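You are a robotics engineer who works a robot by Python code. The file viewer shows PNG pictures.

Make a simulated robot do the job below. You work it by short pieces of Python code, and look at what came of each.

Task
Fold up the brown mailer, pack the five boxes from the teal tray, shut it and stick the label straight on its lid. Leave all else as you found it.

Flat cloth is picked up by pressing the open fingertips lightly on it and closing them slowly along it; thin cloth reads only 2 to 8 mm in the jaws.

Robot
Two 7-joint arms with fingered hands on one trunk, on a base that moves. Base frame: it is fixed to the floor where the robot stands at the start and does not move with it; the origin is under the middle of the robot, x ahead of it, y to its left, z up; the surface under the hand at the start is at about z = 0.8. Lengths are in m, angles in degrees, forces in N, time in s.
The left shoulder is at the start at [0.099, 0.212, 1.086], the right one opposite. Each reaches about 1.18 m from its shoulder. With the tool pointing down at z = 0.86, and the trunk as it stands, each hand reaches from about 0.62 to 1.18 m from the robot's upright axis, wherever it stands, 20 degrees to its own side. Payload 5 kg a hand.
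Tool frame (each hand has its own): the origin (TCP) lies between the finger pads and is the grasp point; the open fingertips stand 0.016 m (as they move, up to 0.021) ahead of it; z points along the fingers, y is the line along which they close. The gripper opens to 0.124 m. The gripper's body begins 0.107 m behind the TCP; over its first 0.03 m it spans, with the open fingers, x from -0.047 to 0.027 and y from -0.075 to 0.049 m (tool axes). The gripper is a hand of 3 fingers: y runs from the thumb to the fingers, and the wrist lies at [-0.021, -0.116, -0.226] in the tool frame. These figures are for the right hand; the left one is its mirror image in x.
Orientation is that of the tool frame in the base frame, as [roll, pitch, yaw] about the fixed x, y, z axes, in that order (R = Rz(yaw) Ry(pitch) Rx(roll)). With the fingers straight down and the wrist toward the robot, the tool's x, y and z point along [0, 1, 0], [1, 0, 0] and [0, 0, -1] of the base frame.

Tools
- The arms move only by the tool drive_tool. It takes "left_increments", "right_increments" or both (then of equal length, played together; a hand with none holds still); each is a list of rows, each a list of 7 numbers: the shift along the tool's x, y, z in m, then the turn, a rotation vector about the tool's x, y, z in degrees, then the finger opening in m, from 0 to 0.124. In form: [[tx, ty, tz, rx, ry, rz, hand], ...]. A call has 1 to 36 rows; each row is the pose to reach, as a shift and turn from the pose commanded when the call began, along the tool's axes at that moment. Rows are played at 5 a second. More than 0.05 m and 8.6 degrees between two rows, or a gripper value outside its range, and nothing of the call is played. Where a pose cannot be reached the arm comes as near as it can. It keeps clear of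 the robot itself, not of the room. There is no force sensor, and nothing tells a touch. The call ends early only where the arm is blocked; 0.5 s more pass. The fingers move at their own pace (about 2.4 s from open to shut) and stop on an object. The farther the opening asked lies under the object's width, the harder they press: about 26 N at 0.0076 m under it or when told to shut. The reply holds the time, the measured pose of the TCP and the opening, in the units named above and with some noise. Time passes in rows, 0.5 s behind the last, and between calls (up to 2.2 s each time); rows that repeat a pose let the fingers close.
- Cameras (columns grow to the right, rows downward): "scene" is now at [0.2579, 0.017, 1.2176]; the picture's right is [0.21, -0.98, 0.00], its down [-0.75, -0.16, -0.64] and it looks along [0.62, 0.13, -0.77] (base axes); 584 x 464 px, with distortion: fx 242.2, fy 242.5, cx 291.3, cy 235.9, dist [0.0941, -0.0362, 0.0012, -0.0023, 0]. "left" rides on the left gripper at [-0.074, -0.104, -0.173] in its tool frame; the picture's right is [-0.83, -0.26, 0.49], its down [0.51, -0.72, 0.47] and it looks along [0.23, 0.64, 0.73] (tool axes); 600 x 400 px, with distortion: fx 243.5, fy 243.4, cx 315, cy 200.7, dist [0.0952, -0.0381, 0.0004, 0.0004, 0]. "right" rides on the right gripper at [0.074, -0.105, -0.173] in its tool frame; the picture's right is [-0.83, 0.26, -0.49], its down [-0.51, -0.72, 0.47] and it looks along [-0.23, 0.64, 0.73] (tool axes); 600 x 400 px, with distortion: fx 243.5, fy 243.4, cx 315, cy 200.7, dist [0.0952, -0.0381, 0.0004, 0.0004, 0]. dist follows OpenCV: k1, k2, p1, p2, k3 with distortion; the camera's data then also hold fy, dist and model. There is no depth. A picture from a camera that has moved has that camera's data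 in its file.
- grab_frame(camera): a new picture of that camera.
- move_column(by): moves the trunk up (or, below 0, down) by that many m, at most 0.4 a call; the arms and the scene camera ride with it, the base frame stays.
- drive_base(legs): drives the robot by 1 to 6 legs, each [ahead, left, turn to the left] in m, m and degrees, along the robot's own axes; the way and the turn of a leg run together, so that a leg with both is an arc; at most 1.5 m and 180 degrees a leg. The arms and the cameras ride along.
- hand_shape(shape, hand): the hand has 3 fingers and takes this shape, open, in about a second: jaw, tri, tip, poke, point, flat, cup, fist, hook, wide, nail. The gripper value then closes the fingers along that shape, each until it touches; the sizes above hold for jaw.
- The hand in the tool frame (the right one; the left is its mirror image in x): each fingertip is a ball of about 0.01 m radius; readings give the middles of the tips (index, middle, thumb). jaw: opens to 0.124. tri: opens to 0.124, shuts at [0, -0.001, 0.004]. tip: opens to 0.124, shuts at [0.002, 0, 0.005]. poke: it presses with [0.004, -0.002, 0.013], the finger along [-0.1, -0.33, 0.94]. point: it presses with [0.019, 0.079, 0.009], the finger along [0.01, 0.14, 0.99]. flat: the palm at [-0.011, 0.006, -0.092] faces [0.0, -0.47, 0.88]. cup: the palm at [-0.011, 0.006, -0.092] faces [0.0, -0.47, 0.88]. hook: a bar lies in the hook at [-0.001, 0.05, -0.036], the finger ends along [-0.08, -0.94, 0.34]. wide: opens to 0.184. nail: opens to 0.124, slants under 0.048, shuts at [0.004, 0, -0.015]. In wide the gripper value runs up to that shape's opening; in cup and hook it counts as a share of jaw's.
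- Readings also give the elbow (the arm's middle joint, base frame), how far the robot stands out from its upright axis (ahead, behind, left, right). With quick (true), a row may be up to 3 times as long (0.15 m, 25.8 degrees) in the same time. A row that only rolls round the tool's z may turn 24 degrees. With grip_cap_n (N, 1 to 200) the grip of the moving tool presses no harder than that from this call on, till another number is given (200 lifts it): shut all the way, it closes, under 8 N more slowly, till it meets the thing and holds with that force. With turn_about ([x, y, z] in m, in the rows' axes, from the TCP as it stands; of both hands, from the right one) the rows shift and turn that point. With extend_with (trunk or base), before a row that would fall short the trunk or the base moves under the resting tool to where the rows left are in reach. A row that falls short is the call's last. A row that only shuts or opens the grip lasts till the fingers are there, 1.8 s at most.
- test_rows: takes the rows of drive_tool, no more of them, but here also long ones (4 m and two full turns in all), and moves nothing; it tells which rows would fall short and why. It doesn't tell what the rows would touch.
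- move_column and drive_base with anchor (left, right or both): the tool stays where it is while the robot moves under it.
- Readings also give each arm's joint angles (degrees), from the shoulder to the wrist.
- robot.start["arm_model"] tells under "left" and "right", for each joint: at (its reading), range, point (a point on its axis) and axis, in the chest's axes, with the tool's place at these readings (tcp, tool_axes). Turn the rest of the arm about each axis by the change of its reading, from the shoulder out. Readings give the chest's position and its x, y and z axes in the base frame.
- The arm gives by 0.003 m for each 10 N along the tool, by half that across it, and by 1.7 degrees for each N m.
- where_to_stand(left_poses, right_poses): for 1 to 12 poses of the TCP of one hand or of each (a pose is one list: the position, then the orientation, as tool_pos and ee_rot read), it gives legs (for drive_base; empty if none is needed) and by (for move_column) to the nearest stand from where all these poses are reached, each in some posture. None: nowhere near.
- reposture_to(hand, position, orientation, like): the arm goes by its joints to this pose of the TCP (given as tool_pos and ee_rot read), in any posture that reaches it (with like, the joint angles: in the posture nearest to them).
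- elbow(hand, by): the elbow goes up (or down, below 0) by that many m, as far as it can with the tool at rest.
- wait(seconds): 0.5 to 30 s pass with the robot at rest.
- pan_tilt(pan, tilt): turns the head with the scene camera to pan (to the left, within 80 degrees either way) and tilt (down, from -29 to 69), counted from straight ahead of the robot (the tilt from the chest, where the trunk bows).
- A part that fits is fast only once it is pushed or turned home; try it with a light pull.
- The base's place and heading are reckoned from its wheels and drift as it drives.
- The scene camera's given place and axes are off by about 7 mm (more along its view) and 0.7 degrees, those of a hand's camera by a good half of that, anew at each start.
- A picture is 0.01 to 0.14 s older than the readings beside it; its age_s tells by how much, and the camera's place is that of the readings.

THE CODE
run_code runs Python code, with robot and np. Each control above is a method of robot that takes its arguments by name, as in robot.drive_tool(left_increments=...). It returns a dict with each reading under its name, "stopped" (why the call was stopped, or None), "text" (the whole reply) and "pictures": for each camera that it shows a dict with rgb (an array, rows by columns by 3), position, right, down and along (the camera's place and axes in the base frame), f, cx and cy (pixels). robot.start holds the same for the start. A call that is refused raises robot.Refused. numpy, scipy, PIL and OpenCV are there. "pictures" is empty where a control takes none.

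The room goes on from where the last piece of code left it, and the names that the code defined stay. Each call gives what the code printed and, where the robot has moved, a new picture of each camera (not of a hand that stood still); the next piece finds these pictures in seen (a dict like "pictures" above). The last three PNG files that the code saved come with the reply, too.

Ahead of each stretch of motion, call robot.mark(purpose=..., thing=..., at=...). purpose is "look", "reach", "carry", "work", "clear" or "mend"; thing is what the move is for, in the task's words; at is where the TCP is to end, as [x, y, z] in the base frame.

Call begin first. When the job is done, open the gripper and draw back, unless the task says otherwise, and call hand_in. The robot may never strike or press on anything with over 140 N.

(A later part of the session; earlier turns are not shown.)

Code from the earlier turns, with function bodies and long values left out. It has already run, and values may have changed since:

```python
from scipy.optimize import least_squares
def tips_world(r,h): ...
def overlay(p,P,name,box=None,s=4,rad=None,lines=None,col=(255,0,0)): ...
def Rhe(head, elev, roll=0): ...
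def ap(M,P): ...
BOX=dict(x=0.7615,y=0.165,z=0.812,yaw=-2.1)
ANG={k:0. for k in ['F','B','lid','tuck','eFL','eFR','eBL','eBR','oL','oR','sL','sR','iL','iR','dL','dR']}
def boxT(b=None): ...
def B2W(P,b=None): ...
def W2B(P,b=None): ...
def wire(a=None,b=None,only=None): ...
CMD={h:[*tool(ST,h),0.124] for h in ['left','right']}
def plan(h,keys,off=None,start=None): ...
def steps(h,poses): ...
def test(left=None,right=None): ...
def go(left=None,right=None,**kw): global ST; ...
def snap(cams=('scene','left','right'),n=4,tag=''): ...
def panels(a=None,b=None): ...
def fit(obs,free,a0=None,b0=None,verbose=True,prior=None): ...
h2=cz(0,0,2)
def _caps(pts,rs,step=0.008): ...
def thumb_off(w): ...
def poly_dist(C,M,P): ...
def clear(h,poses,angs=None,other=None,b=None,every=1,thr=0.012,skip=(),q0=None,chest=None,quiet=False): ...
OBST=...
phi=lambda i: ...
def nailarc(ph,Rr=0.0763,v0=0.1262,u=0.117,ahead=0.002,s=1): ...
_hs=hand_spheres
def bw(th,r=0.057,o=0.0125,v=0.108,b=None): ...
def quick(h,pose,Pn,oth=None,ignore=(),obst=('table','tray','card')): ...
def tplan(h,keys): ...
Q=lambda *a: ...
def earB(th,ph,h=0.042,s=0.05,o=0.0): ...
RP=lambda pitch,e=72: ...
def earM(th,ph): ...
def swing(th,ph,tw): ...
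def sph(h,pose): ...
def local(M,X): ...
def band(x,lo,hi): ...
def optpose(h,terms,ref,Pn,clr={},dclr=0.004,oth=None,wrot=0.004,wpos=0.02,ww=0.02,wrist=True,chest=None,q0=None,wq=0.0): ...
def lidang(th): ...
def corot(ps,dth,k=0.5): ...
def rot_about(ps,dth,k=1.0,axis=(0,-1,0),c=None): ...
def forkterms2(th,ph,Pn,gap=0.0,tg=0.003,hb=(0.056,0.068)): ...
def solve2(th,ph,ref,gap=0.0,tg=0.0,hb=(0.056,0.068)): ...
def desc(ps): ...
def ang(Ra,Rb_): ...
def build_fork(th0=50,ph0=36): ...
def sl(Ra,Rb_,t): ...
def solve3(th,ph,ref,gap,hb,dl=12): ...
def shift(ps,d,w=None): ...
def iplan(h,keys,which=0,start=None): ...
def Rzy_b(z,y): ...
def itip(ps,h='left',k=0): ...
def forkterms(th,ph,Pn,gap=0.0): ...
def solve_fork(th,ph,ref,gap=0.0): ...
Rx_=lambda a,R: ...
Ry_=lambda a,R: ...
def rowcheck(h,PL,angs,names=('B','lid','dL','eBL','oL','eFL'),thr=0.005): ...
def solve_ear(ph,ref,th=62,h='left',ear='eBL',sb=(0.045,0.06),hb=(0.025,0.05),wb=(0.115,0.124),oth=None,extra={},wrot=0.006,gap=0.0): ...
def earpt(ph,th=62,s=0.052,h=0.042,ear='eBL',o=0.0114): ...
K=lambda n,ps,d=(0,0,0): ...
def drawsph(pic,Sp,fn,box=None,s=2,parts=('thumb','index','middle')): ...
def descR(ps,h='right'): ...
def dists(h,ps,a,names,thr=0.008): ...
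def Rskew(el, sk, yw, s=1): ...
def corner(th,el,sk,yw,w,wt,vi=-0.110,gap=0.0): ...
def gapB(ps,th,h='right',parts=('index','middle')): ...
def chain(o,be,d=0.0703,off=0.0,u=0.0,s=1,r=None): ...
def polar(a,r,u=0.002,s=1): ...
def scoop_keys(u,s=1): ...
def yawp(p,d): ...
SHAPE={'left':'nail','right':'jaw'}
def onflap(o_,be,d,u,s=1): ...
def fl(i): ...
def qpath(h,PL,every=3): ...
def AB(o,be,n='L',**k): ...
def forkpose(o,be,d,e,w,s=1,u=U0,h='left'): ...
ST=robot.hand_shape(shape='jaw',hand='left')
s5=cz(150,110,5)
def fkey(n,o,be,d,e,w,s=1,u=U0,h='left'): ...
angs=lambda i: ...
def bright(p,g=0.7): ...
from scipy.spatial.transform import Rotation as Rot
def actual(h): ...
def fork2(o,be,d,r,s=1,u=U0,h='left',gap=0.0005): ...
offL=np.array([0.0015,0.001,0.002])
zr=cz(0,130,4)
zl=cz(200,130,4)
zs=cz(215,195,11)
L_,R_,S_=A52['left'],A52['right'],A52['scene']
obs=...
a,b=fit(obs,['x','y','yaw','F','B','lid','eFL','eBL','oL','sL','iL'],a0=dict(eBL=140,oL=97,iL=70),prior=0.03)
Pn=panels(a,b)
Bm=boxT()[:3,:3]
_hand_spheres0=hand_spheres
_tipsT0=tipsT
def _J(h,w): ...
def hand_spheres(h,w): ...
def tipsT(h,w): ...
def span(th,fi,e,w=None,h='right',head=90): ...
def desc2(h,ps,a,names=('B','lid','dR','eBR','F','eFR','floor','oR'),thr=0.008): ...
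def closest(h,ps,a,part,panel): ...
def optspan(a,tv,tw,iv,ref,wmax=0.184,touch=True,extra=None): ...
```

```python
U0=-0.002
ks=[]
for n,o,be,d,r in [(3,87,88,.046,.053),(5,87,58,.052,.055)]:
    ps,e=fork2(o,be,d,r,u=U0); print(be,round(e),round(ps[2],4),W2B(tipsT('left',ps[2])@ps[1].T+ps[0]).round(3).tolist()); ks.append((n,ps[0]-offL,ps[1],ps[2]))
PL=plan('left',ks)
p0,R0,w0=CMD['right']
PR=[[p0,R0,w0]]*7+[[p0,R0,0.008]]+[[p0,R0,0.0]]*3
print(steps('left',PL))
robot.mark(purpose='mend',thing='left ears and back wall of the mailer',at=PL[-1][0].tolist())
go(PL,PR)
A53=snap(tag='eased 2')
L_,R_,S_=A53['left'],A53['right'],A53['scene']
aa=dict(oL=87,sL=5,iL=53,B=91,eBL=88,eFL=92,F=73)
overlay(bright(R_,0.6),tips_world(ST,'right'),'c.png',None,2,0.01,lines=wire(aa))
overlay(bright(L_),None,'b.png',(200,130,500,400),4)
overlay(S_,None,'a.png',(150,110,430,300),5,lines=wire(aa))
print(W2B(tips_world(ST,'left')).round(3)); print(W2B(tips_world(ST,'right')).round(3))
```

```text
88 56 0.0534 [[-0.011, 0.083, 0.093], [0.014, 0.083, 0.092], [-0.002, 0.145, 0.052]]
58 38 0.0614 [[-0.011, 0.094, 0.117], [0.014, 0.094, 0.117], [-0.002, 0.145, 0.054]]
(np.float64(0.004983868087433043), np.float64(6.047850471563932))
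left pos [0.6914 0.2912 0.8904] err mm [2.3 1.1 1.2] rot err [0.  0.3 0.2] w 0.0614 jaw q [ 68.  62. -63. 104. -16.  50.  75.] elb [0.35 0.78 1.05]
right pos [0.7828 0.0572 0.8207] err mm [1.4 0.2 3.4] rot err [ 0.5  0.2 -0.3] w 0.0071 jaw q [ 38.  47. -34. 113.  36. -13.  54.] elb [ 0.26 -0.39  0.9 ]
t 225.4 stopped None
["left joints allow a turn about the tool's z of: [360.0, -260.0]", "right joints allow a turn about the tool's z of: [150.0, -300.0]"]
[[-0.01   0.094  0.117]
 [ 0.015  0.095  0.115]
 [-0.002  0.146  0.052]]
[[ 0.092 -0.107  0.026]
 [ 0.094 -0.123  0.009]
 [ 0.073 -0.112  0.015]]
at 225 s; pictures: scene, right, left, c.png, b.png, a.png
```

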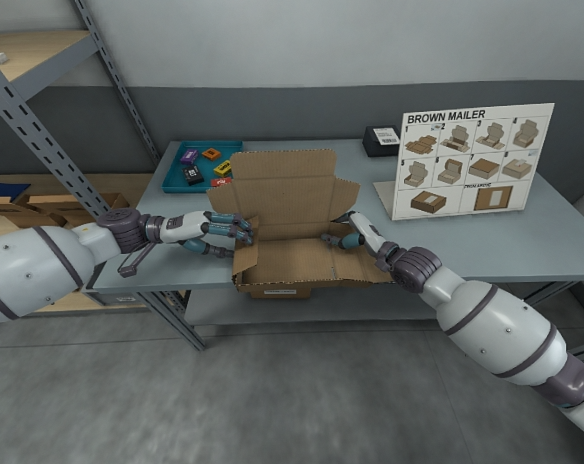

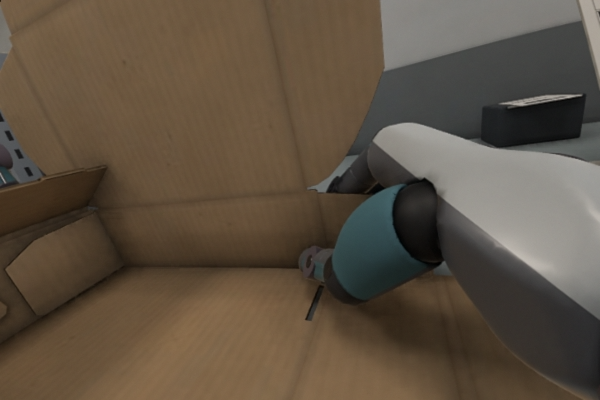

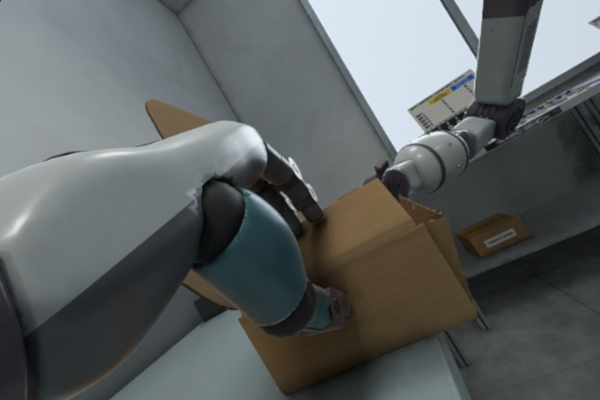

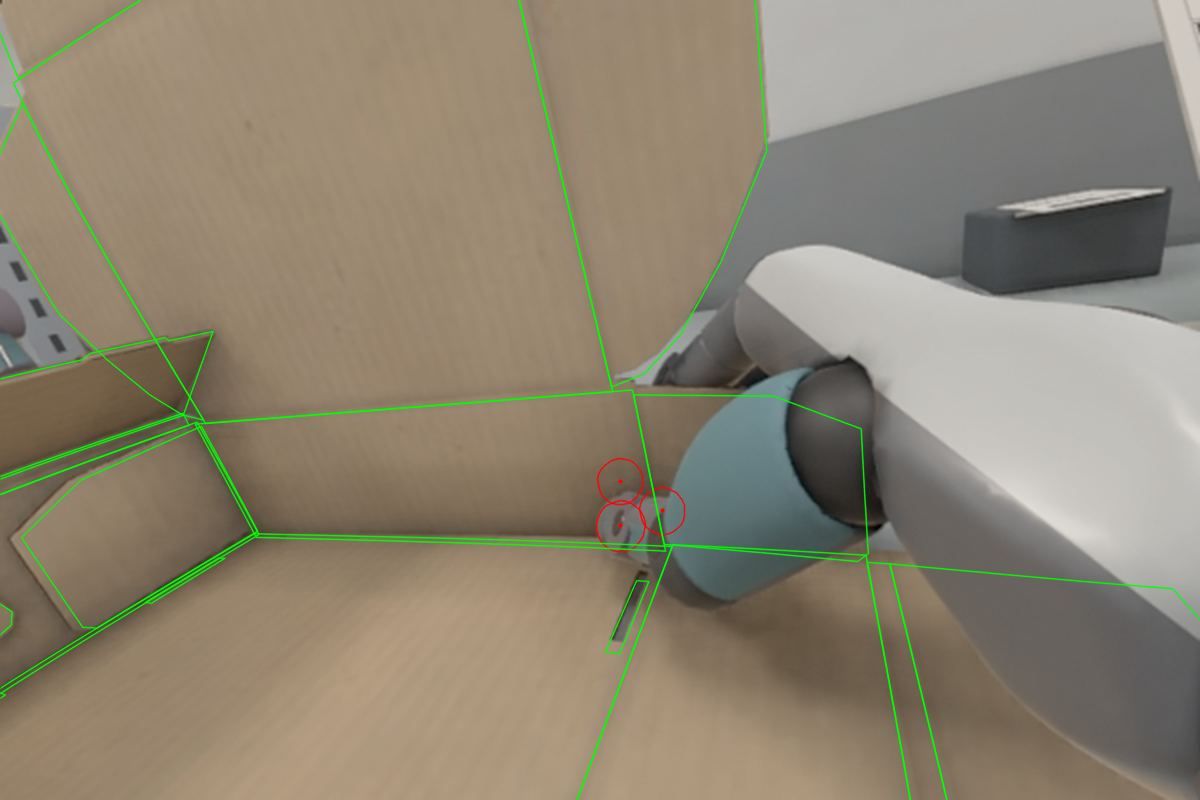

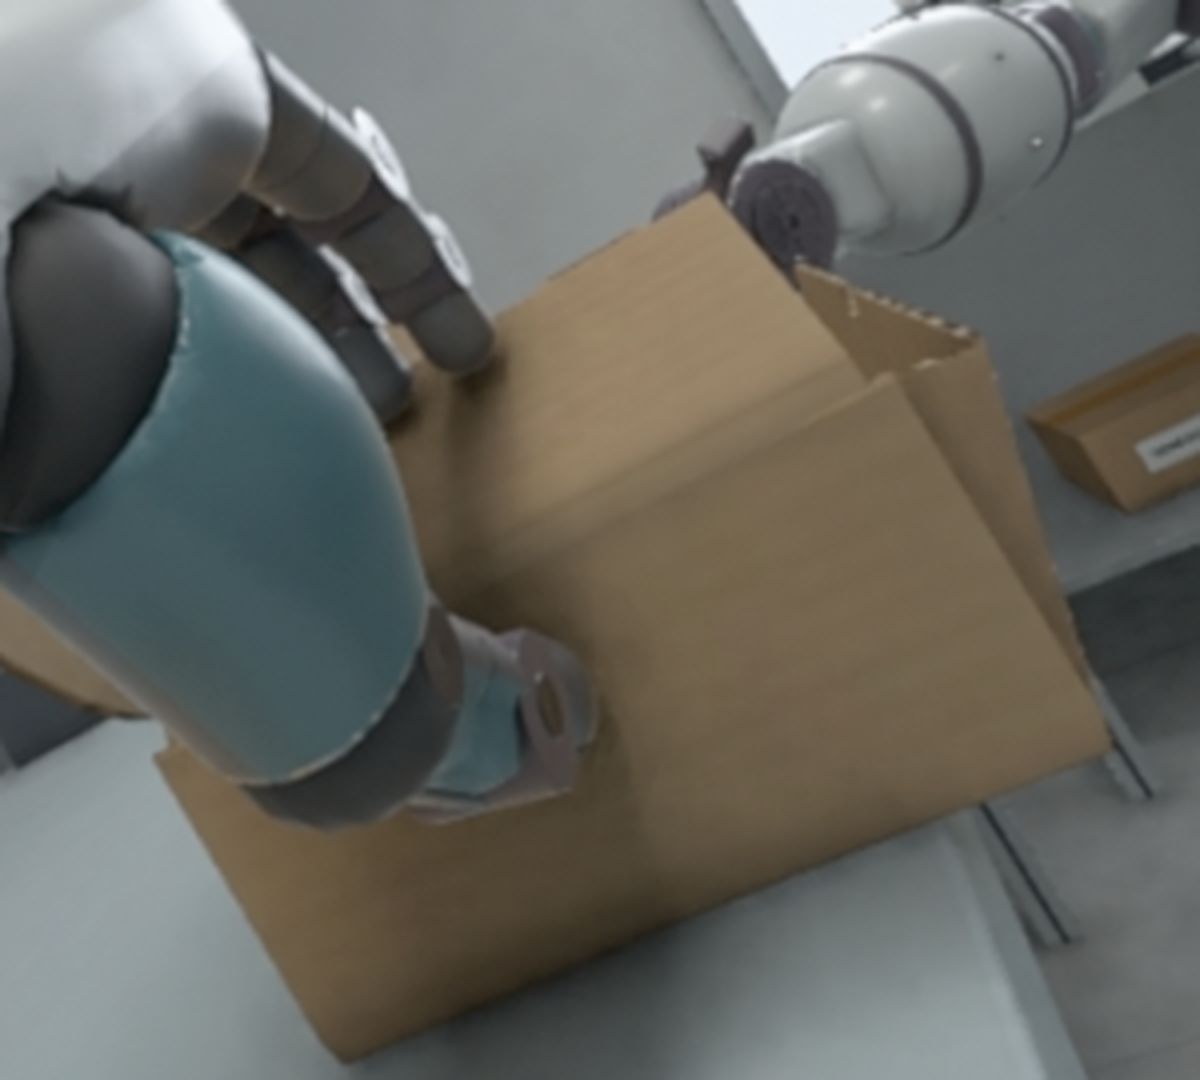

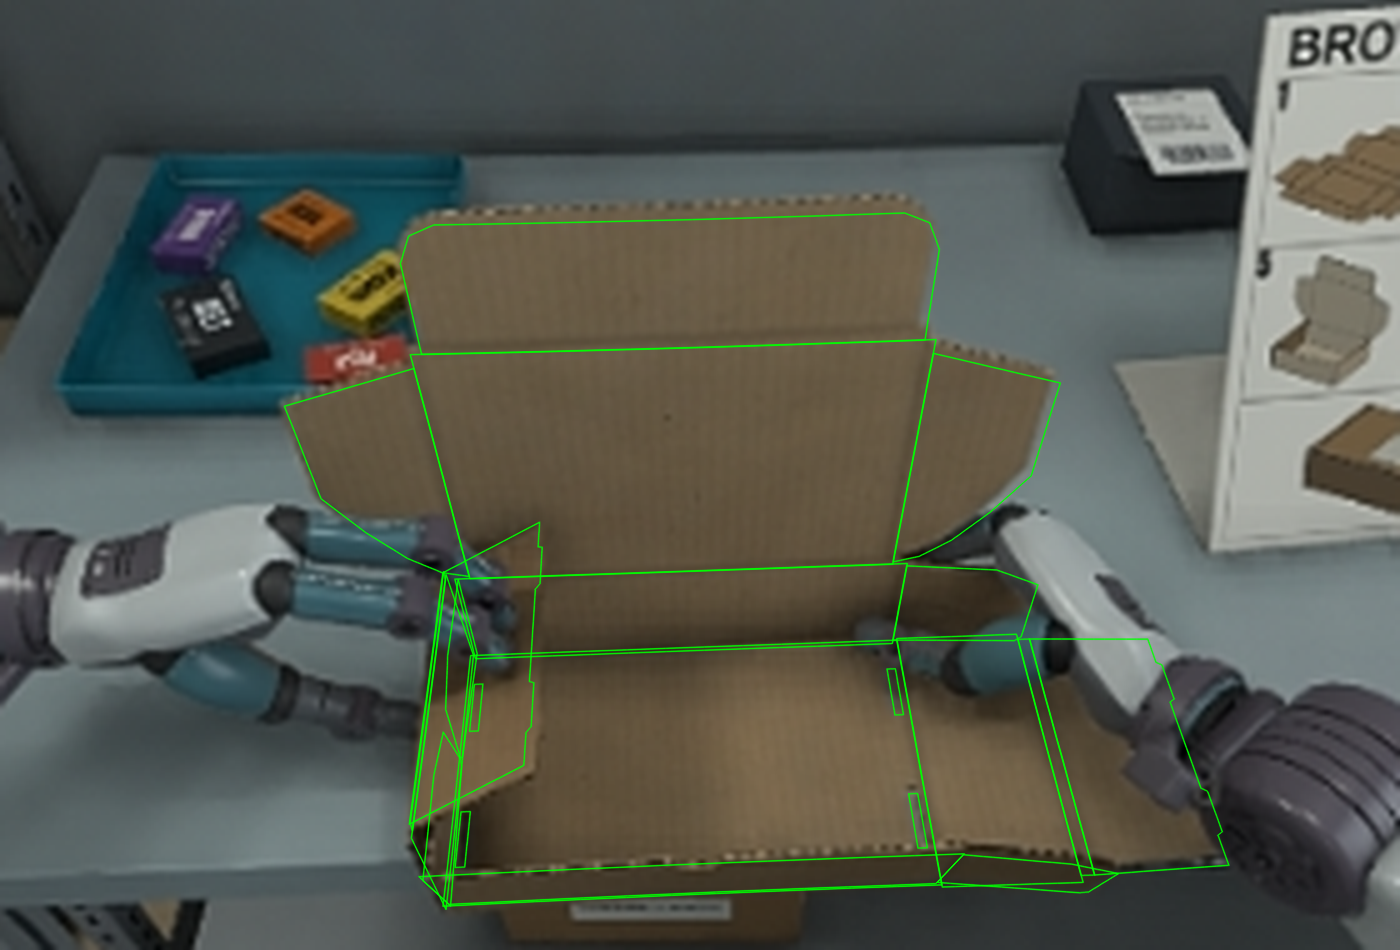

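```python
obs=[(L_,'oL',(-.083,.129,-.0028),zl(1112,748)),(L_,'oL',(.083,.129,-.0028),zl(348,1064)),(L_,'oL',(-.083,.202,-.0028),zl(894,372)),(L_,'iL',(-.0757,.2793,-.0028),zl(710,190)),(L_,'oL',(.083,.202,-.0028),zl(153,757)),
(L_,'F',(-.1548,.1262,-.0014),zl(982,338)),
(R_,'floor',(.0818,.126,0),h2(248,533)),(R_,'eBL',(.137,.2025,0),h2(12,539)),(R_,'eBL',(.089,.2025,0),h2(72,628)),
(R_,'iL',(.0757,.2793,-.0014),h2(213,333)),(R_,'B',(.1548,-.1262,0),h2(635,386)),(R_,'floor',(.0265,-.12,0),h2(611,641)),(R_,'lid',(.315,.118,0),h2(22,76)),
(S_,'iL',(-.0757,.2793,-.0028),s5(533,772)),(S_,'F',(-.1548,.1262,0),s5(420,877)),(S_,'dR',(.286,-.181,0),s5(1053,373)),(S_,'dL',(.286,.181,0),s5(283,401))]
a,b=fit(obs,['x','y','yaw','F','B','lid','eBL','oL','sL','iL'],a0=aa,prior=0.03)
print(W2B(tips_world(ST,'left'),b).round(4))
a2,b2=fit(obs[:6],['x','y','yaw','F','oL','sL','iL'],a0=a,b0=b,prior=0.03)
print(W2B(tips_world(ST,'left'),b2).round(4))
```

```text
{'x': (np.float64(0.698), np.float64(0.5)), 'y': (np.float64(0.167), np.float64(0.5)), 'yaw': (np.float64(3.4661), np.float64(0.2)), 'F': (np.float64(75.1), np.float64(0.6)), 'B': (np.float64(90.7), np.float64(0.5)), 'lid': (np.float64(0.9), np.float64(0.7)), 'eBL': (np.float64(84.5), np.float64(1.6)), 'oL': (np.float64(86.9), np.float64(1.1)), 'sL': (np.float64(7.3), np.float64(14.7)), 'iL': (np.float64(53.5), np.float64(14.6))}
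res [2.6 1.9 1.7 1.  2.9 0.5 2.9 0.5 0.4 0.8 0.2 0.6 3.5 1.1 1.5 0.9 0.6]
[[-0.0086  0.0962  0.1167]
 [ 0.0168  0.0956  0.1151]
 [ 0.0011  0.1472  0.0521]]
{'x': (np.float64(0.697), np.float64(1.2)), 'y': (np.float64(0.1667), np.float64(0.9)), 'yaw': (np.float64(2.7832), np.float64(0.6)), 'F': (np.float64(75.1), np.float64(0.7)), 'oL': (np.float64(86.3), np.float64(1.3)), 'sL': (np.float64(6.9), np.float64(23.4)), 'iL': (np.float64(55.1), np.float64(23.6))}
res [2.  1.7 2.4 0.4 2.8 0.1]
[[-0.0086  0.0963  0.1167]
 [ 0.0168  0.096   0.1151]
 [ 0.0004  0.1475  0.0521]]
at 225 s; pictures: none, as the robot has not moved
```

```python
BOX.update(x=0.6976,y=0.167,yaw=3.1); Bm=boxT()[:3,:3]
ANG.update({k:float(a[k]) for k in('F','B','lid','eBL','oL','sL','iL')}); ANG['eFL']=91
def span2(h,th,fi,zpref,a,panel='iL',gap=0.0):
    """thumb tip at th, finger mid-point near fi, shifted along the panel's normal till a finger just touches"""
    th=np.array(th,float); fi=np.array(fi,float); M,P=panels(a)[panel]; nrm=-Bm.T@M[:3,2]
    for it in range(6):
        ws=np.linspace(0,0.124,125); sep=[np.linalg.norm(tipsT(h,x)[:2].mean(0)-tipsT(h,x)[2]) for x in ws]; w=float(np.interp(np.linalg.norm(fi-th),sep,ws))
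        T=tipsT(h,w); dT=T[:2].mean(0)-T[2]; d=fi-th
        R=Bm@Rot.align_vectors([d/np.linalg.norm(d),zpref],[dT/np.linalg.norm(dT),[0,0,1]],weights=[1e4,1])[0].as_matrix()
        ps=[B2W(th)-R@T[2],R,w]; Sp=sph(h,ps)
        dd=min((poly_dist(Sp[k][:,:3],M,P)-Sp[k][:,3]).min() for k in('index','middle'))
        fi=fi-nrm*(dd-gap)
    return ps
KP=[]
for n,th,fi,hd,F in [(4,(-0.072,0.150,0.052),(-0.025,0.096,0.117),-85,75),(3,(-0.119,0.140,0.054),(-0.043,0.096,0.117),-72,75),(3,(-0.119,0.112,0.056),(-0.047,0.096,0.117),-65,75),(4,(-0.0895,0.111,0.056),(-0.040,0.096,0.117),-65,92),
    (2,(-0.102,0.118,0.056),(-0.043,0.096,0.117),-68,90),(2,(-0.098,0.146,0.054),(-0.038,0.096,0.117),-78,90),(4,(-0.030,0.144,0.053),(-0.026,0.094,0.115),-90,90)]:
    ps=span2('left',th,fi,Rhe(hd,35)[:,2],{},gap=-0.0005); KP.append((n,ps[0]-offL,ps[1],ps[2]))
    print('z',(Bm.T@ps[1][:,2]).round(2),end=''); desc2('left',ps,dict(F=F),('F','eFL','oL','sL','iL','lid','dL'),0.01)
PL=plan('left',KP[:4]); clear('left',PL,None,thr=0.006,skip=('iL',)); test(PL)
```

```text
z [ 0.02 -0.76 -0.65]  w 0.077 [[-0.036, 0.092, 0.121], [-0.014, 0.099, 0.112], [-0.072, 0.15, 0.052]] {'in-iL': 2, 'mi-iL': -1, 'th-oL': 6}
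z [ 0.14 -0.72 -0.68]  w 0.088 [[-0.052, 0.089, 0.121], [-0.034, 0.102, 0.111], [-0.119, 0.14, 0.054]] {'in-iL': 1, 'mi-iL': -1}
z [ 0.33 -0.74 -0.59]  w 0.075 [[-0.054, 0.087, 0.122], [-0.04, 0.103, 0.11], [-0.119, 0.112, 0.056]] {'in-iL': 1, 'mi-iL': -1, 'th-F': 9}
z [ 0.39 -0.76 -0.52]  w 0.059 [[-0.049, 0.088, 0.12], [-0.031, 0.102, 0.111], [-0.089, 0.111, 0.056]] {'in-iL': -1, 'mi-iL': 0, 'th-F': -2, 'th-eFL': 5, 'th-oL': 5}
z [ 0.3  -0.76 -0.58]  w 0.067 [[-0.052, 0.088, 0.12], [-0.034, 0.102, 0.11], [-0.102, 0.118, 0.056]] {'in-iL': 0, 'mi-iL': -1, 'th-F': 8, 'th-eFL': 10}
z [ 0.09 -0.74 -0.67]  w 0.080 [[-0.048, 0.09, 0.121], [-0.028, 0.101, 0.111], [-0.098, 0.146, 0.054]] {'in-iL': 2, 'mi-iL': -1, 'th-oL': 9}
z [-0.   -0.79 -0.61]  w 0.060 [[-0.038, 0.094, 0.116], [-0.014, 0.094, 0.115], [-0.03, 0.144, 0.053]] {'in-iL': 0, 'mi-iL': 0, 'th-eFL': 7, 'th-oL': 0, 'th-sL': 10}
  thumb-F: min -12.4 mm at row 13 (rows 11..13)
  thumb-eFL: min -8.9 mm at row 13 (rows 12..13)
  thumb-oL: min 3.8 mm at row 0 (rows 0..3)
  end q [ 11.  53. -18. 131.  -7.   4.  68.] elbow [0.13 0.75 0.94]
left 14 rows, max step [0.013 7.705]
every row is in reach
left fingertips at the last pose, as now bent (base frame): [[0.644, 0.251, 0.923], [0.661, 0.267, 0.914], [0.6, 0.273, 0.857]]
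at 225 s; pictures: scene
```

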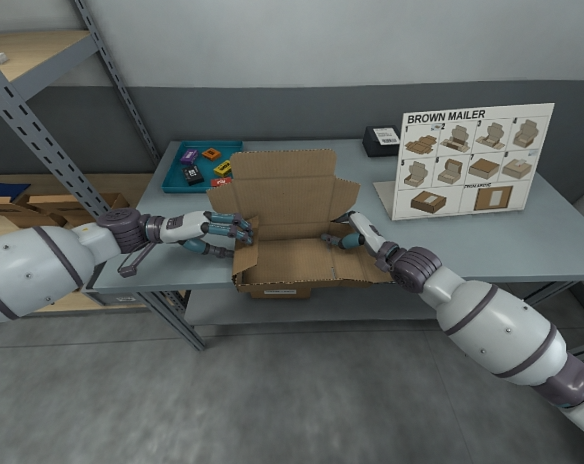

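```python
PL=plan('left',KP[:4]+[(1,None,None,None),KP[4]])
robot.mark(purpose='work',thing='front wall of the mailer',at=PL[13][0].tolist())
go(PL)
A54=snap(tag='front pushed')
L_,R_,S_=A54['left'],A54['right'],A54['scene']
aa=dict(F=90)
overlay(bright(R_,0.6),None,'c.png',None,2,0.01,lines=wire(aa))
overlay(bright(L_),tips_world(ST,'left'),'b.png',None,2,0.01,lines=wire(aa))
overlay(S_,None,'a.png',(150,110,430,300),5,lines=wire(aa))
print(W2B(tips_world(ST,'left')).round(3))
```

```text
left pos [0.6155 0.2717 0.8922] err mm [0.2 1.2 2.3] rot err [-0.2 -0.1  0.2] w 0.0687 jaw q [ 16.  60. -23. 132.   9.   2.  60.] elb [0.16 0.78 0.98]
right pos [0.7838 0.0578 0.8194] err mm [2.4 0.8 2.1] rot err [ 0.5  0.2 -0.1] w 0.0043 jaw q [ 38.  47. -34. 113.  36. -13.  54.] elb [ 0.26 -0.39  0.9 ]
t 229.5 stopped None
["left joints allow a turn about the tool's z of: [230.0, -50.0]"]
[[-0.053  0.088  0.12 ]
 [-0.034  0.101  0.113]
 [-0.106  0.12   0.054]]
at 230 s; pictures: scene, left, c.png, b.png, a.png
```

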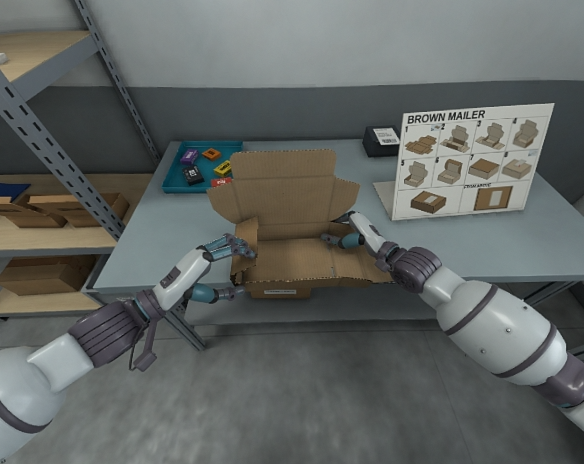

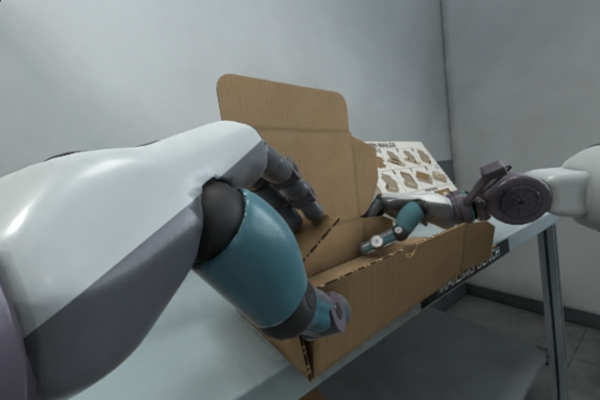

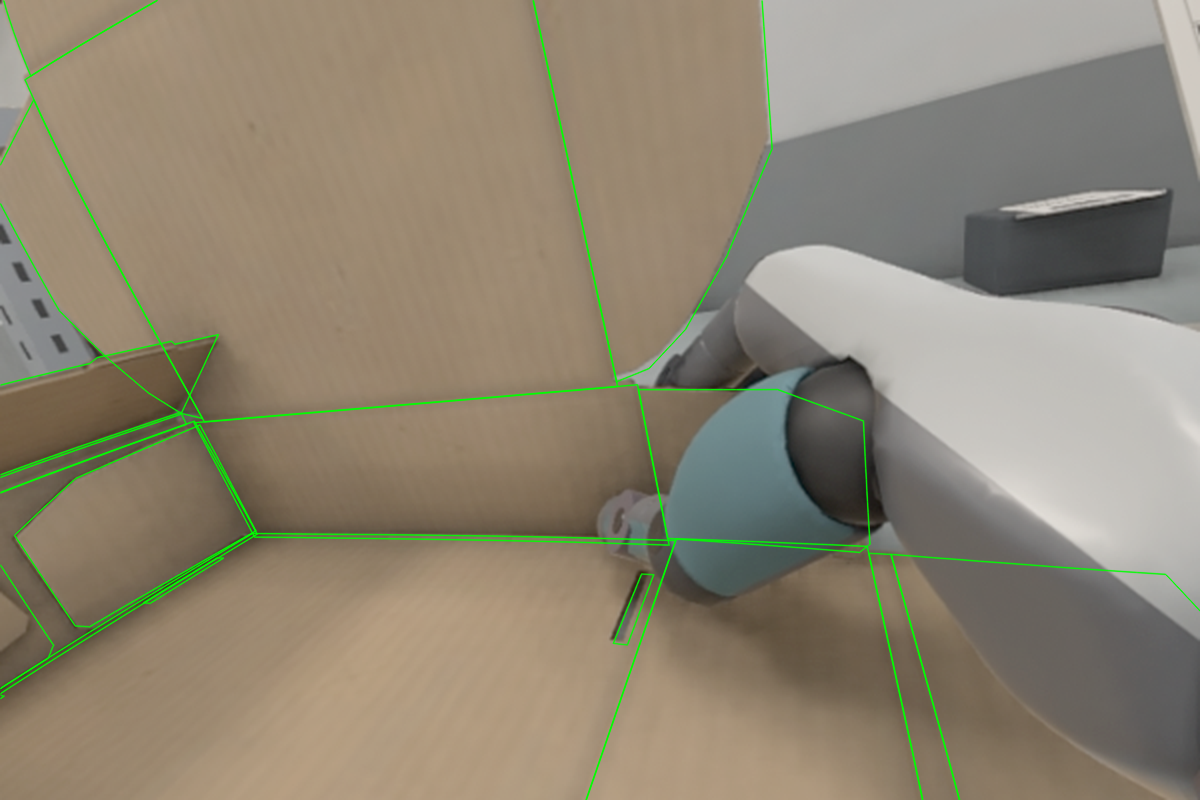

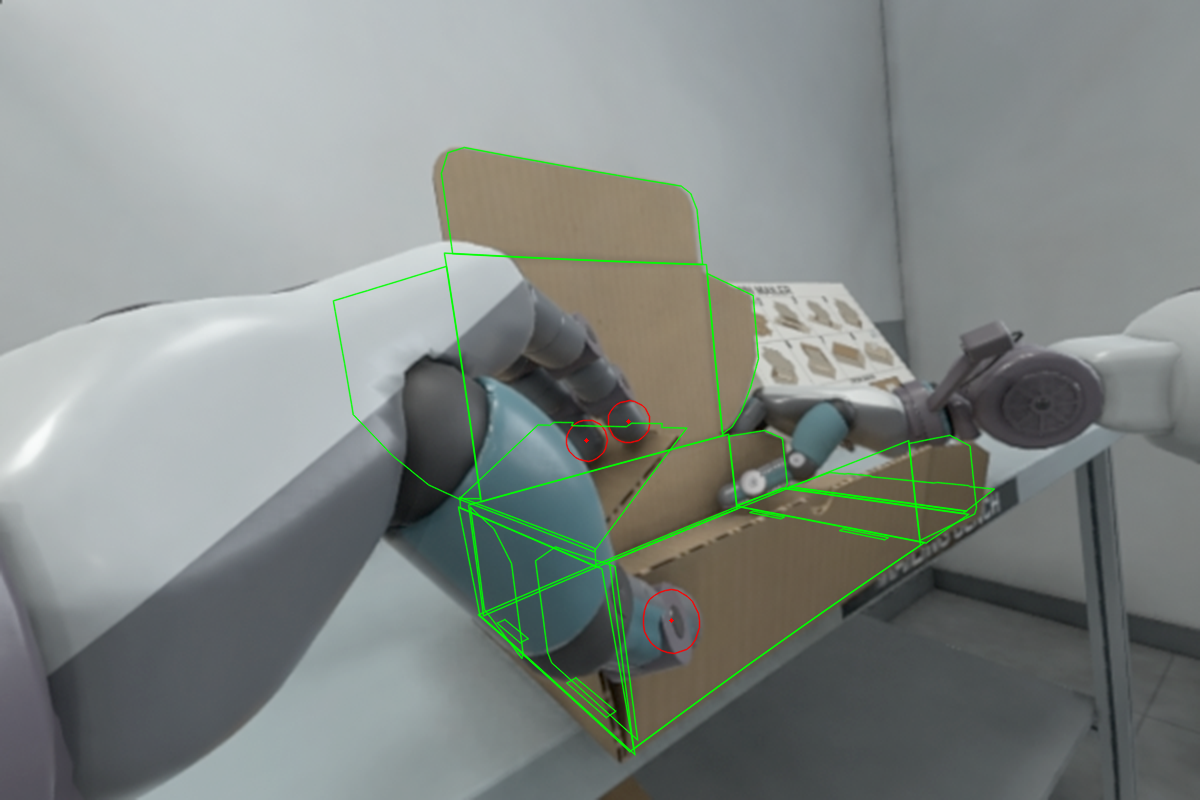

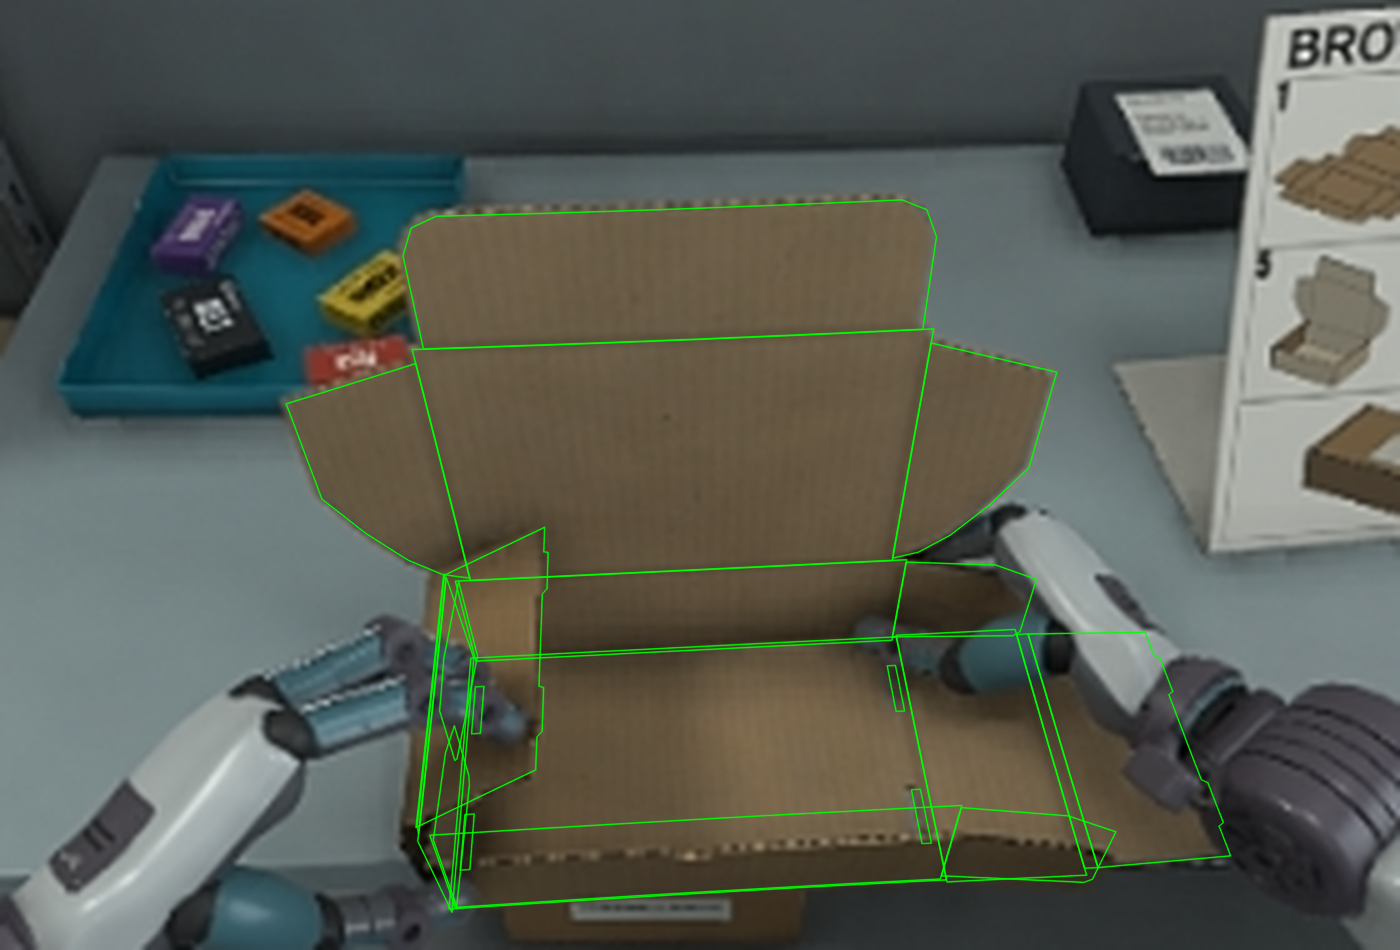

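```python
overlay(bright(L_),None,'b.png',(280,200,510,400),5)
obs=[(L_,'oL',(-.083,.129,-.0028),h2(620,762)),(L_,'iL',(-.0757,.2793,-.0014),h2(679,436)),(L_,'eFR',(-.137,-.2025,-.0014),h2(989,453)),(L_,'F',(-.1548,-.1262,-.0014),h2(928,445)),
(L_,'F',((-.1548,.1262,-.0014),(-.1548,-.1262,-.0014)),h2(660,570)),(L_,'F',((-.1548,.1262,-.0014),(-.1548,-.1262,-.0014)),h2(750,529)),
(R_,'floor',(.0818,.126,0),h2(250,533)),(R_,'eBL',(.137,.2025,0),h2(15,538)),(R_,'eFL',(-.089,.2025,0),h2(27,617)),
(R_,'iL',(.0757,.2793,-.0014),h2(210,333)),(R_,'B',(.1548,-.1262,0),h2(636,384)),(R_,'floor',(.0265,-.12,0),h2(611,641)),
(S_,'F',((-.1548,.1262,-.0014),(-.1548,-.1262,-.0014)),s5(500,862)),(S_,'F',(-.1548,-.1262,-.0014),s5(962,836)),(S_,'dR',(.286,-.181,0),s5(1053,370)),(S_,'dL',(.286,.181,0),s5(285,403)),(S_,'oL',(.083,.202,-.0028),s5(430,572))]
a,b=fit(obs,['x','y','yaw','F','B','eFL','eFR','oL','iL'],a0=dict(F=81),prior=0.03)
print(W2B(tips_world(ST,'left'),b).round(4))
print(dists('left',actual('left'),a,['F','eFL','oL','iL'],0.02))
```

```text
{'x': (np.float64(0.6986), np.float64(0.6)), 'y': (np.float64(0.1687), np.float64(0.7)), 'yaw': (np.float64(3.2387), np.float64(0.2)), 'F': (np.float64(76.9), np.float64(1.0)), 'B': (np.float64(91.1), np.float64(0.6)), 'eFL': (np.float64(95.3), np.float64(2.9)), 'eFR': (np.float64(-6.2), np.float64(1.4)), 'oL': (np.float64(84.2), np.float64(1.4)), 'iL': (np.float64(57.4), np.float64(2.4))}
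res [2.4 3.2 0.9 3.6 1.  1.1 2.4 1.4 0.8 1.6 1.4 1.3 0.6 0.6 0.4 0.8 1. ]
[[-0.0541  0.0865  0.1204]
 [-0.0353  0.0995  0.1131]
 [-0.1065  0.1182  0.0545]]
{'in-iL': 1, 'mi-iL': 0, 'th-F': -3, 'th-eFL': 0, 'th-oL': 15}
at 230 s; pictures: b.png
```

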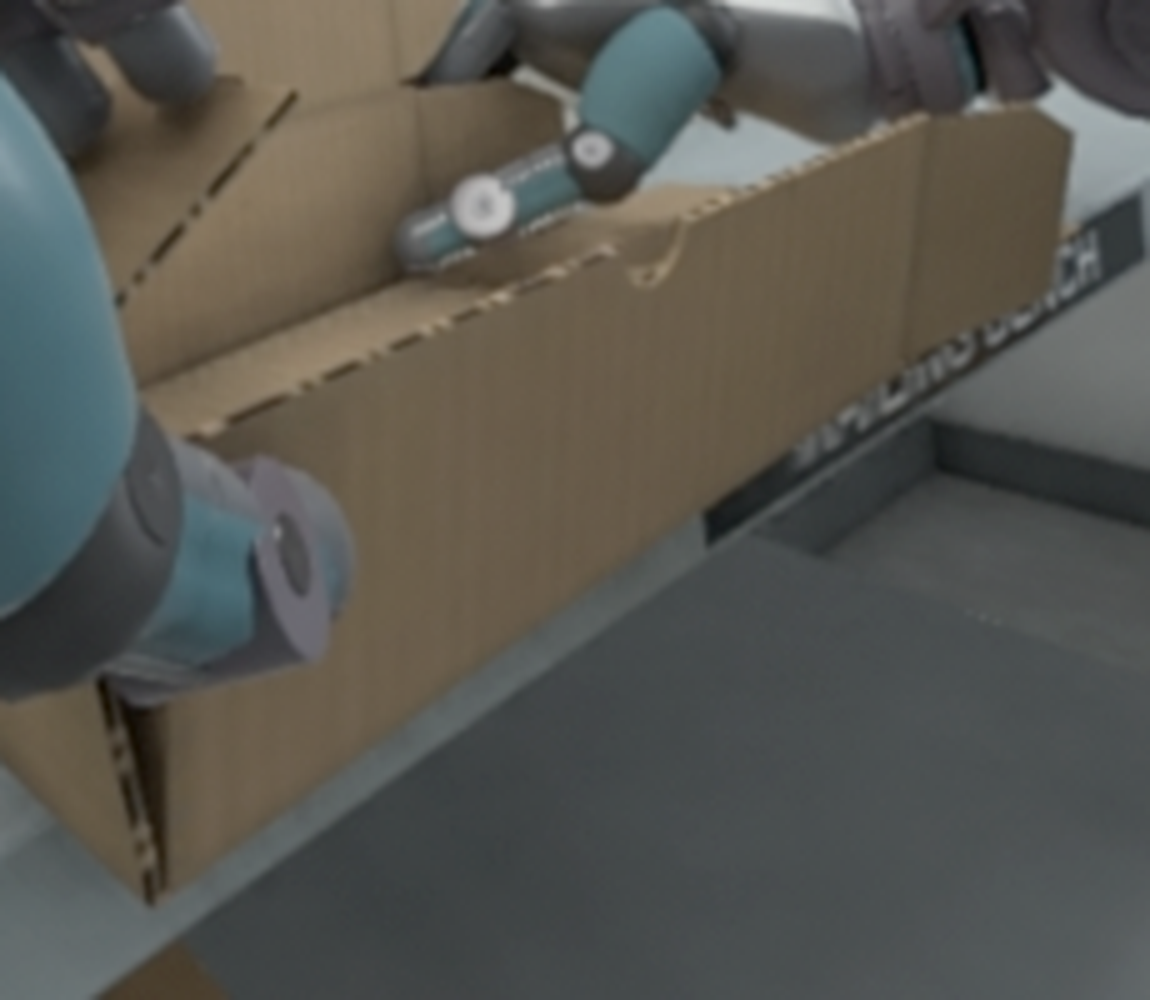

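```python
BOX.update(x=0.698,y=0.168,yaw=3.2); Bm=boxT()[:3,:3]
def thumb_link(h,w):
    sg=-1 if h=='left' else 1
    k=np.array([sg*.002,np.interp(w,[0,.08,.124],[-.025,-.057,-.065]),-np.interp(w,[0,.08,.124],[.02,.022,.023])])
    return thumb_off(w),k
def cornerfork(a,d,ref,gam=42,pre=0.001,hc=0.05,e=45,frac=0.45,h='left'):
    p0,R0,w0=ref; Pn=panels(a); Mi=np.linalg.inv(Pn['iL'][0]); g=np.radians(gam); n=np.array([-np.cos(g),np.sin(g),0]); C=np.array([-0.0833,0.1304,hc])+n*(0.0118-pre)
    def un(x): return [p0+x[:3]*0.01,Rot.from_rotvec(x[3:6]*0.1).as_matrix()@R0,float(np.clip(w0+x[6]*0.01,0,0.124))]
    def f(x):
        ps=un(x); Sp=sph(h,ps); P0,P1=[W2B(ps[0]+ps[1]@t) for t in thumb_link(h,ps[2])]; Pc=P0+frac*(P1-P0)
        D=lambda k,n_:(poly_dist(Sp[k][:,:3],*Pn[n_])-Sp[k][:,3]).min()
        T=tipsT(h,ps[2])@ps[1].T+ps[0]; dl=ap(Mi,T[:2])
        o=[3*(Pc-C)[0],3*(Pc-C)[1],0.3*(Pc-C)[2],2*(P1-P0)@n,3*(max(dl[:,2])+0.0028+0.0103),0.6*(dl[dl[:,2].argmax(),1]-0.209-d),1.0*max(0,dl[:,1].max()-0.209-0.068)]
        for k in('index','middle','palm'):
            for n_,c in (('F',.005),('sL',.003),('oL',.004),('lid',.01),('dL',.01),('floor',.005),('iL',-0.0005)): o.append(3*max(0,c-D(k,n_)))
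        o.append(0.02*(np.arcsin(-ps[1][2,2])-np.radians(e)))
        return np.r_[o,x[3:6]*0.1*0.002]*1e3
    s=least_squares(f,np.zeros(7),max_nfev=80); return un(s.x)
ref=actual('left'); ref=span2('left',(-0.098,0.130,0.045),(-0.05,0.096,0.117),Rhe(-115,30)[:,2],{})
CF={}
for be,s_,d,e in [(60,8,.052,25),(80,15,.052,32),(100,22,.05,40),(120,30,.048,48),(140,40,.046,56),(158,52,.044,62),(170,65,.042,66)]:
    aa=dict(oL=90,sL=s_,iL=be-s_,F=88,B=91)
    ref=cornerfork(aa,d,ref,e=e); CF[be]=ref; Wr=W2B(ref[0]+ref[1]@[0.021,-0.116,-0.226])
    print(be,'z',(Bm.T@ref[1][:,2]).round(2),'wrist',Wr.round(2)); desc2('left',ref,aa,('F','oL','sL','iL','lid','dL','floor'),0.012)
```

```text
60 z [-0.68 -0.6  -0.42] wrist [0.09 0.28 0.07]
  w 0.055 [[-0.123, 0.106, 0.118], [-0.106, 0.089, 0.115], [-0.099, 0.129, 0.049]] {'th-F': 0, 'th-oL': -1}
80 z [-0.68 -0.51 -0.53] wrist [0.09 0.28 0.1 ]
  w 0.051 [[-0.12, 0.094, 0.106], [-0.103, 0.078, 0.099], [-0.099, 0.129, 0.047]] {'th-F': 1, 'th-oL': -1, 'th-sL': 12}
100 z [-0.65 -0.41 -0.64] wrist [0.08 0.27 0.13]
  w 0.042 [[-0.119, 0.089, 0.09], [-0.101, 0.075, 0.081], [-0.099, 0.129, 0.045]] {'mi-F': 8, 'th-F': 1, 'th-oL': -1, 'th-sL': 10}
120 z [-0.56 -0.3  -0.77] wrist [0.07 0.26 0.16]
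  w 0.034 [[-0.122, 0.092, 0.073], [-0.103, 0.079, 0.064], [-0.099, 0.13, 0.042]] {'mi-F': 5, 'th-F': 1, 'th-oL': -1, 'th-sL': 9}
140 z [-0.41 -0.14 -0.9 ] wrist [0.05 0.23 0.21]
  w 0.035 [[-0.125, 0.087, 0.051], [-0.105, 0.076, 0.043], [-0.097, 0.131, 0.032]] {'mi-F': 5, 'th-F': 1, 'th-oL': -1, 'th-sL': 6, 'pa-dL': 10}
158 z [-0.32 -0.01 -0.95] wrist [0.04 0.21 0.23]
  w 0.024 [[-0.123, 0.097, 0.041], [-0.102, 0.086, 0.034], [-0.097, 0.132, 0.033]] {'mi-F': 5, 'th-F': 1, 'th-oL': -1, 'th-sL': 3, 'th-iL': 10, 'pa-dL': 10}
170 z [-0.25  0.07 -0.96] wrist [0.02 0.19 0.24]
  w 0.016 [[-0.12, 0.104, 0.037], [-0.099, 0.093, 0.03], [-0.096, 0.133, 0.033]] {'mi-F': 5, 'th-F': 1, 'th-oL': -1, 'th-sL': 2, 'th-iL': 8}
at 230 s; pictures: none, as the robot has not moved
```

```python
def cornerfork(a,d,ref,gam=42,pre=0.001,hc=0.05,e=45,frac=0.45,h='left',wg=0.02):
    p0,R0,w0=ref; Pn=panels(a); Mi=np.linalg.inv(Pn['iL'][0])
    def un(x): return [p0+x[:3]*0.01,Rot.from_rotvec(x[3:6]*0.1).as_matrix()@R0,float(np.clip(w0+x[6]*0.01,0,0.124))]
    def f(x,out=False):
        ps=un(x); Sp=sph(h,ps); P0,P1=[W2B(ps[0]+ps[1]@t) for t in thumb_link(h,ps[2])]; Pc=P0+frac*(P1-P0); L=P1-P0
        g=np.arctan2(L[0],L[1]); n=np.array([-np.cos(g),np.sin(g),0]); C=np.array([-0.0833,0.1304,hc])+n*(0.0118-pre)
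        if out: return np.degrees(g),Pc,np.hypot(L[0],L[1])
        D=lambda k,n_:(poly_dist(Sp[k][:,:3],*Pn[n_])-Sp[k][:,3]).min()
        T=tipsT(h,ps[2])@ps[1].T+ps[0]; dl=ap(Mi,T[:2])
        o=[3*(Pc-C)[0],3*(Pc-C)[1],0.15*(Pc-C)[2],2*max(0,Pc[2]-0.063),wg*(g-np.radians(gam)),3*(max(dl[:,2])+0.0028+0.0103),0.5*(dl[dl[:,2].argmax(),1]-0.209-d),1.0*max(0,dl[:,1].max()-0.209-0.068),3*max(0,-0.066-dl[:,0].min())]
        for k in('index','middle','palm'):
            for n_,c in (('F',.004),('sL',.003),('oL',.004),('lid',.01),('dL',.01),('floor',.005),('iL',-0.0005)): o.append(3*max(0,c-D(k,n_)))
        o.append(0.01*(np.arcsin(-ps[1][2,2])-np.radians(e)))
        o.append(max(0,0.075-W2B(ps[0]+ps[1]@[0.021,-0.116,-0.226])[2]))
        return np.r_[o,x[3:6]*0.1*0.002]*1e3
    s=least_squares(f,np.zeros(7),max_nfev=80); return un(s.x),f(s.x,True)
ref=span2('left',(-0.098,0.130,0.045),(-0.05,0.096,0.117),Rhe(-115,30)[:,2],{})
CF={}
for be,s_,d,e in [(60,8,.052,25),(80,15,.052,30),(100,22,.05,35),(120,30,.048,40),(140,40,.046,45),(158,52,.044,50),(170,65,.042,55)]:
    aa=dict(oL=90,sL=s_,iL=be-s_,F=88,B=91)
    ref,inf=cornerfork(aa,d,ref,e=e,gam=40); CF[be]=ref; Wr=W2B(ref[0]+ref[1]@[0.021,-0.116,-0.226])
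    print(be,'z',(Bm.T@ref[1][:,2]).round(2),'wrist',Wr.round(2),'gam %.0f'%inf[0],inf[1].round(3),round(inf[2],3)); desc2('left',ref,aa,('F','oL','sL','iL','lid','dL','floor'),0.012)
```

```text
60 z [-0.32 -0.88 -0.34] wrist [-0.03  0.35  0.07] gam 7 [-0.094  0.132  0.063] 0.027
  w 0.067 [[-0.066, 0.081, 0.133], [-0.045, 0.078, 0.121], [-0.095, 0.12, 0.062]] {'mi-iL': 0, 'th-F': -2, 'th-oL': -2, 'th-sL': 4, 'th-iL': 9}
80 z [-0.56 -0.76 -0.33] wrist [0.01 0.34 0.07] gam 19 [-0.093  0.134  0.063] 0.027
  w 0.060 [[-0.066, 0.074, 0.118], [-0.05, 0.069, 0.1], [-0.097, 0.123, 0.061]] {'mi-iL': 0, 'th-F': -1, 'th-oL': -1, 'th-sL': 4, 'th-iL': 9}
100 z [-0.68 -0.67 -0.3 ] wrist [0.03 0.33 0.07] gam 25 [-0.093  0.135  0.063] 0.027
  w 0.052 [[-0.066, 0.073, 0.1], [-0.054, 0.069, 0.08], [-0.098, 0.124, 0.061]] {'mi-iL': 0, 'th-F': -1, 'th-oL': -1, 'th-sL': 4, 'th-iL': 9, 'pa-sL': 11, 'pa-iL': 11}
120 z [-0.71 -0.61 -0.36] wrist [0.03 0.33 0.1 ] gam 26 [-0.093  0.135  0.063] 0.026
  w 0.045 [[-0.066, 0.072, 0.083], [-0.056, 0.073, 0.061], [-0.098, 0.125, 0.059]] {'in-F': 10, 'mi-sL': 6, 'mi-iL': 0, 'th-F': -1, 'th-oL': -1, 'th-sL': 4, 'th-iL': 9, 'pa-oL': 5, 'pa-sL': 3, 'pa-iL': 3}
140 z [-0.68 -0.5  -0.53] wrist [0.02 0.32 0.16] gam 26 [-0.093  0.135  0.063] 0.023
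  w 0.041 [[-0.066, 0.074, 0.064], [-0.056, 0.081, 0.043], [-0.097, 0.126, 0.057]] {'in-F': 7, 'mi-oL': 10, 'mi-sL': 3, 'mi-iL': 0, 'th-F': -1, 'th-oL': -1, 'th-sL': 3, 'th-iL': 8, 'pa-oL': 5, 'pa-sL': 4, 'pa-iL': 4}
158 z [-0.63 -0.31 -0.71] wrist [0.01 0.28 0.22] gam 28 [-0.093  0.136  0.063] 0.017
  w 0.038 [[-0.066, 0.079, 0.048], [-0.054, 0.093, 0.031], [-0.096, 0.129, 0.054]] {'in-F': 6, 'mi-sL': 7, 'mi-iL': 0, 'th-F': -1, 'th-oL': -1, 'th-sL': 2, 'th-iL': 7, 'pa-sL': 9, 'pa-iL': 9}
170 z [-0.51 -0.03 -0.86] wrist [-0.02  0.22  0.27] gam 34 [-0.092  0.137  0.064] 0.009
  w 0.037 [[-0.066, 0.086, 0.036], [-0.051, 0.102, 0.026], [-0.094, 0.133, 0.052]] {'in-F': 6, 'mi-iL': 0, 'th-F': 0, 'th-oL': -2, 'th-sL': 1, 'th-iL': 6}
at 230 s; pictures: none, as the robot has not moved
```

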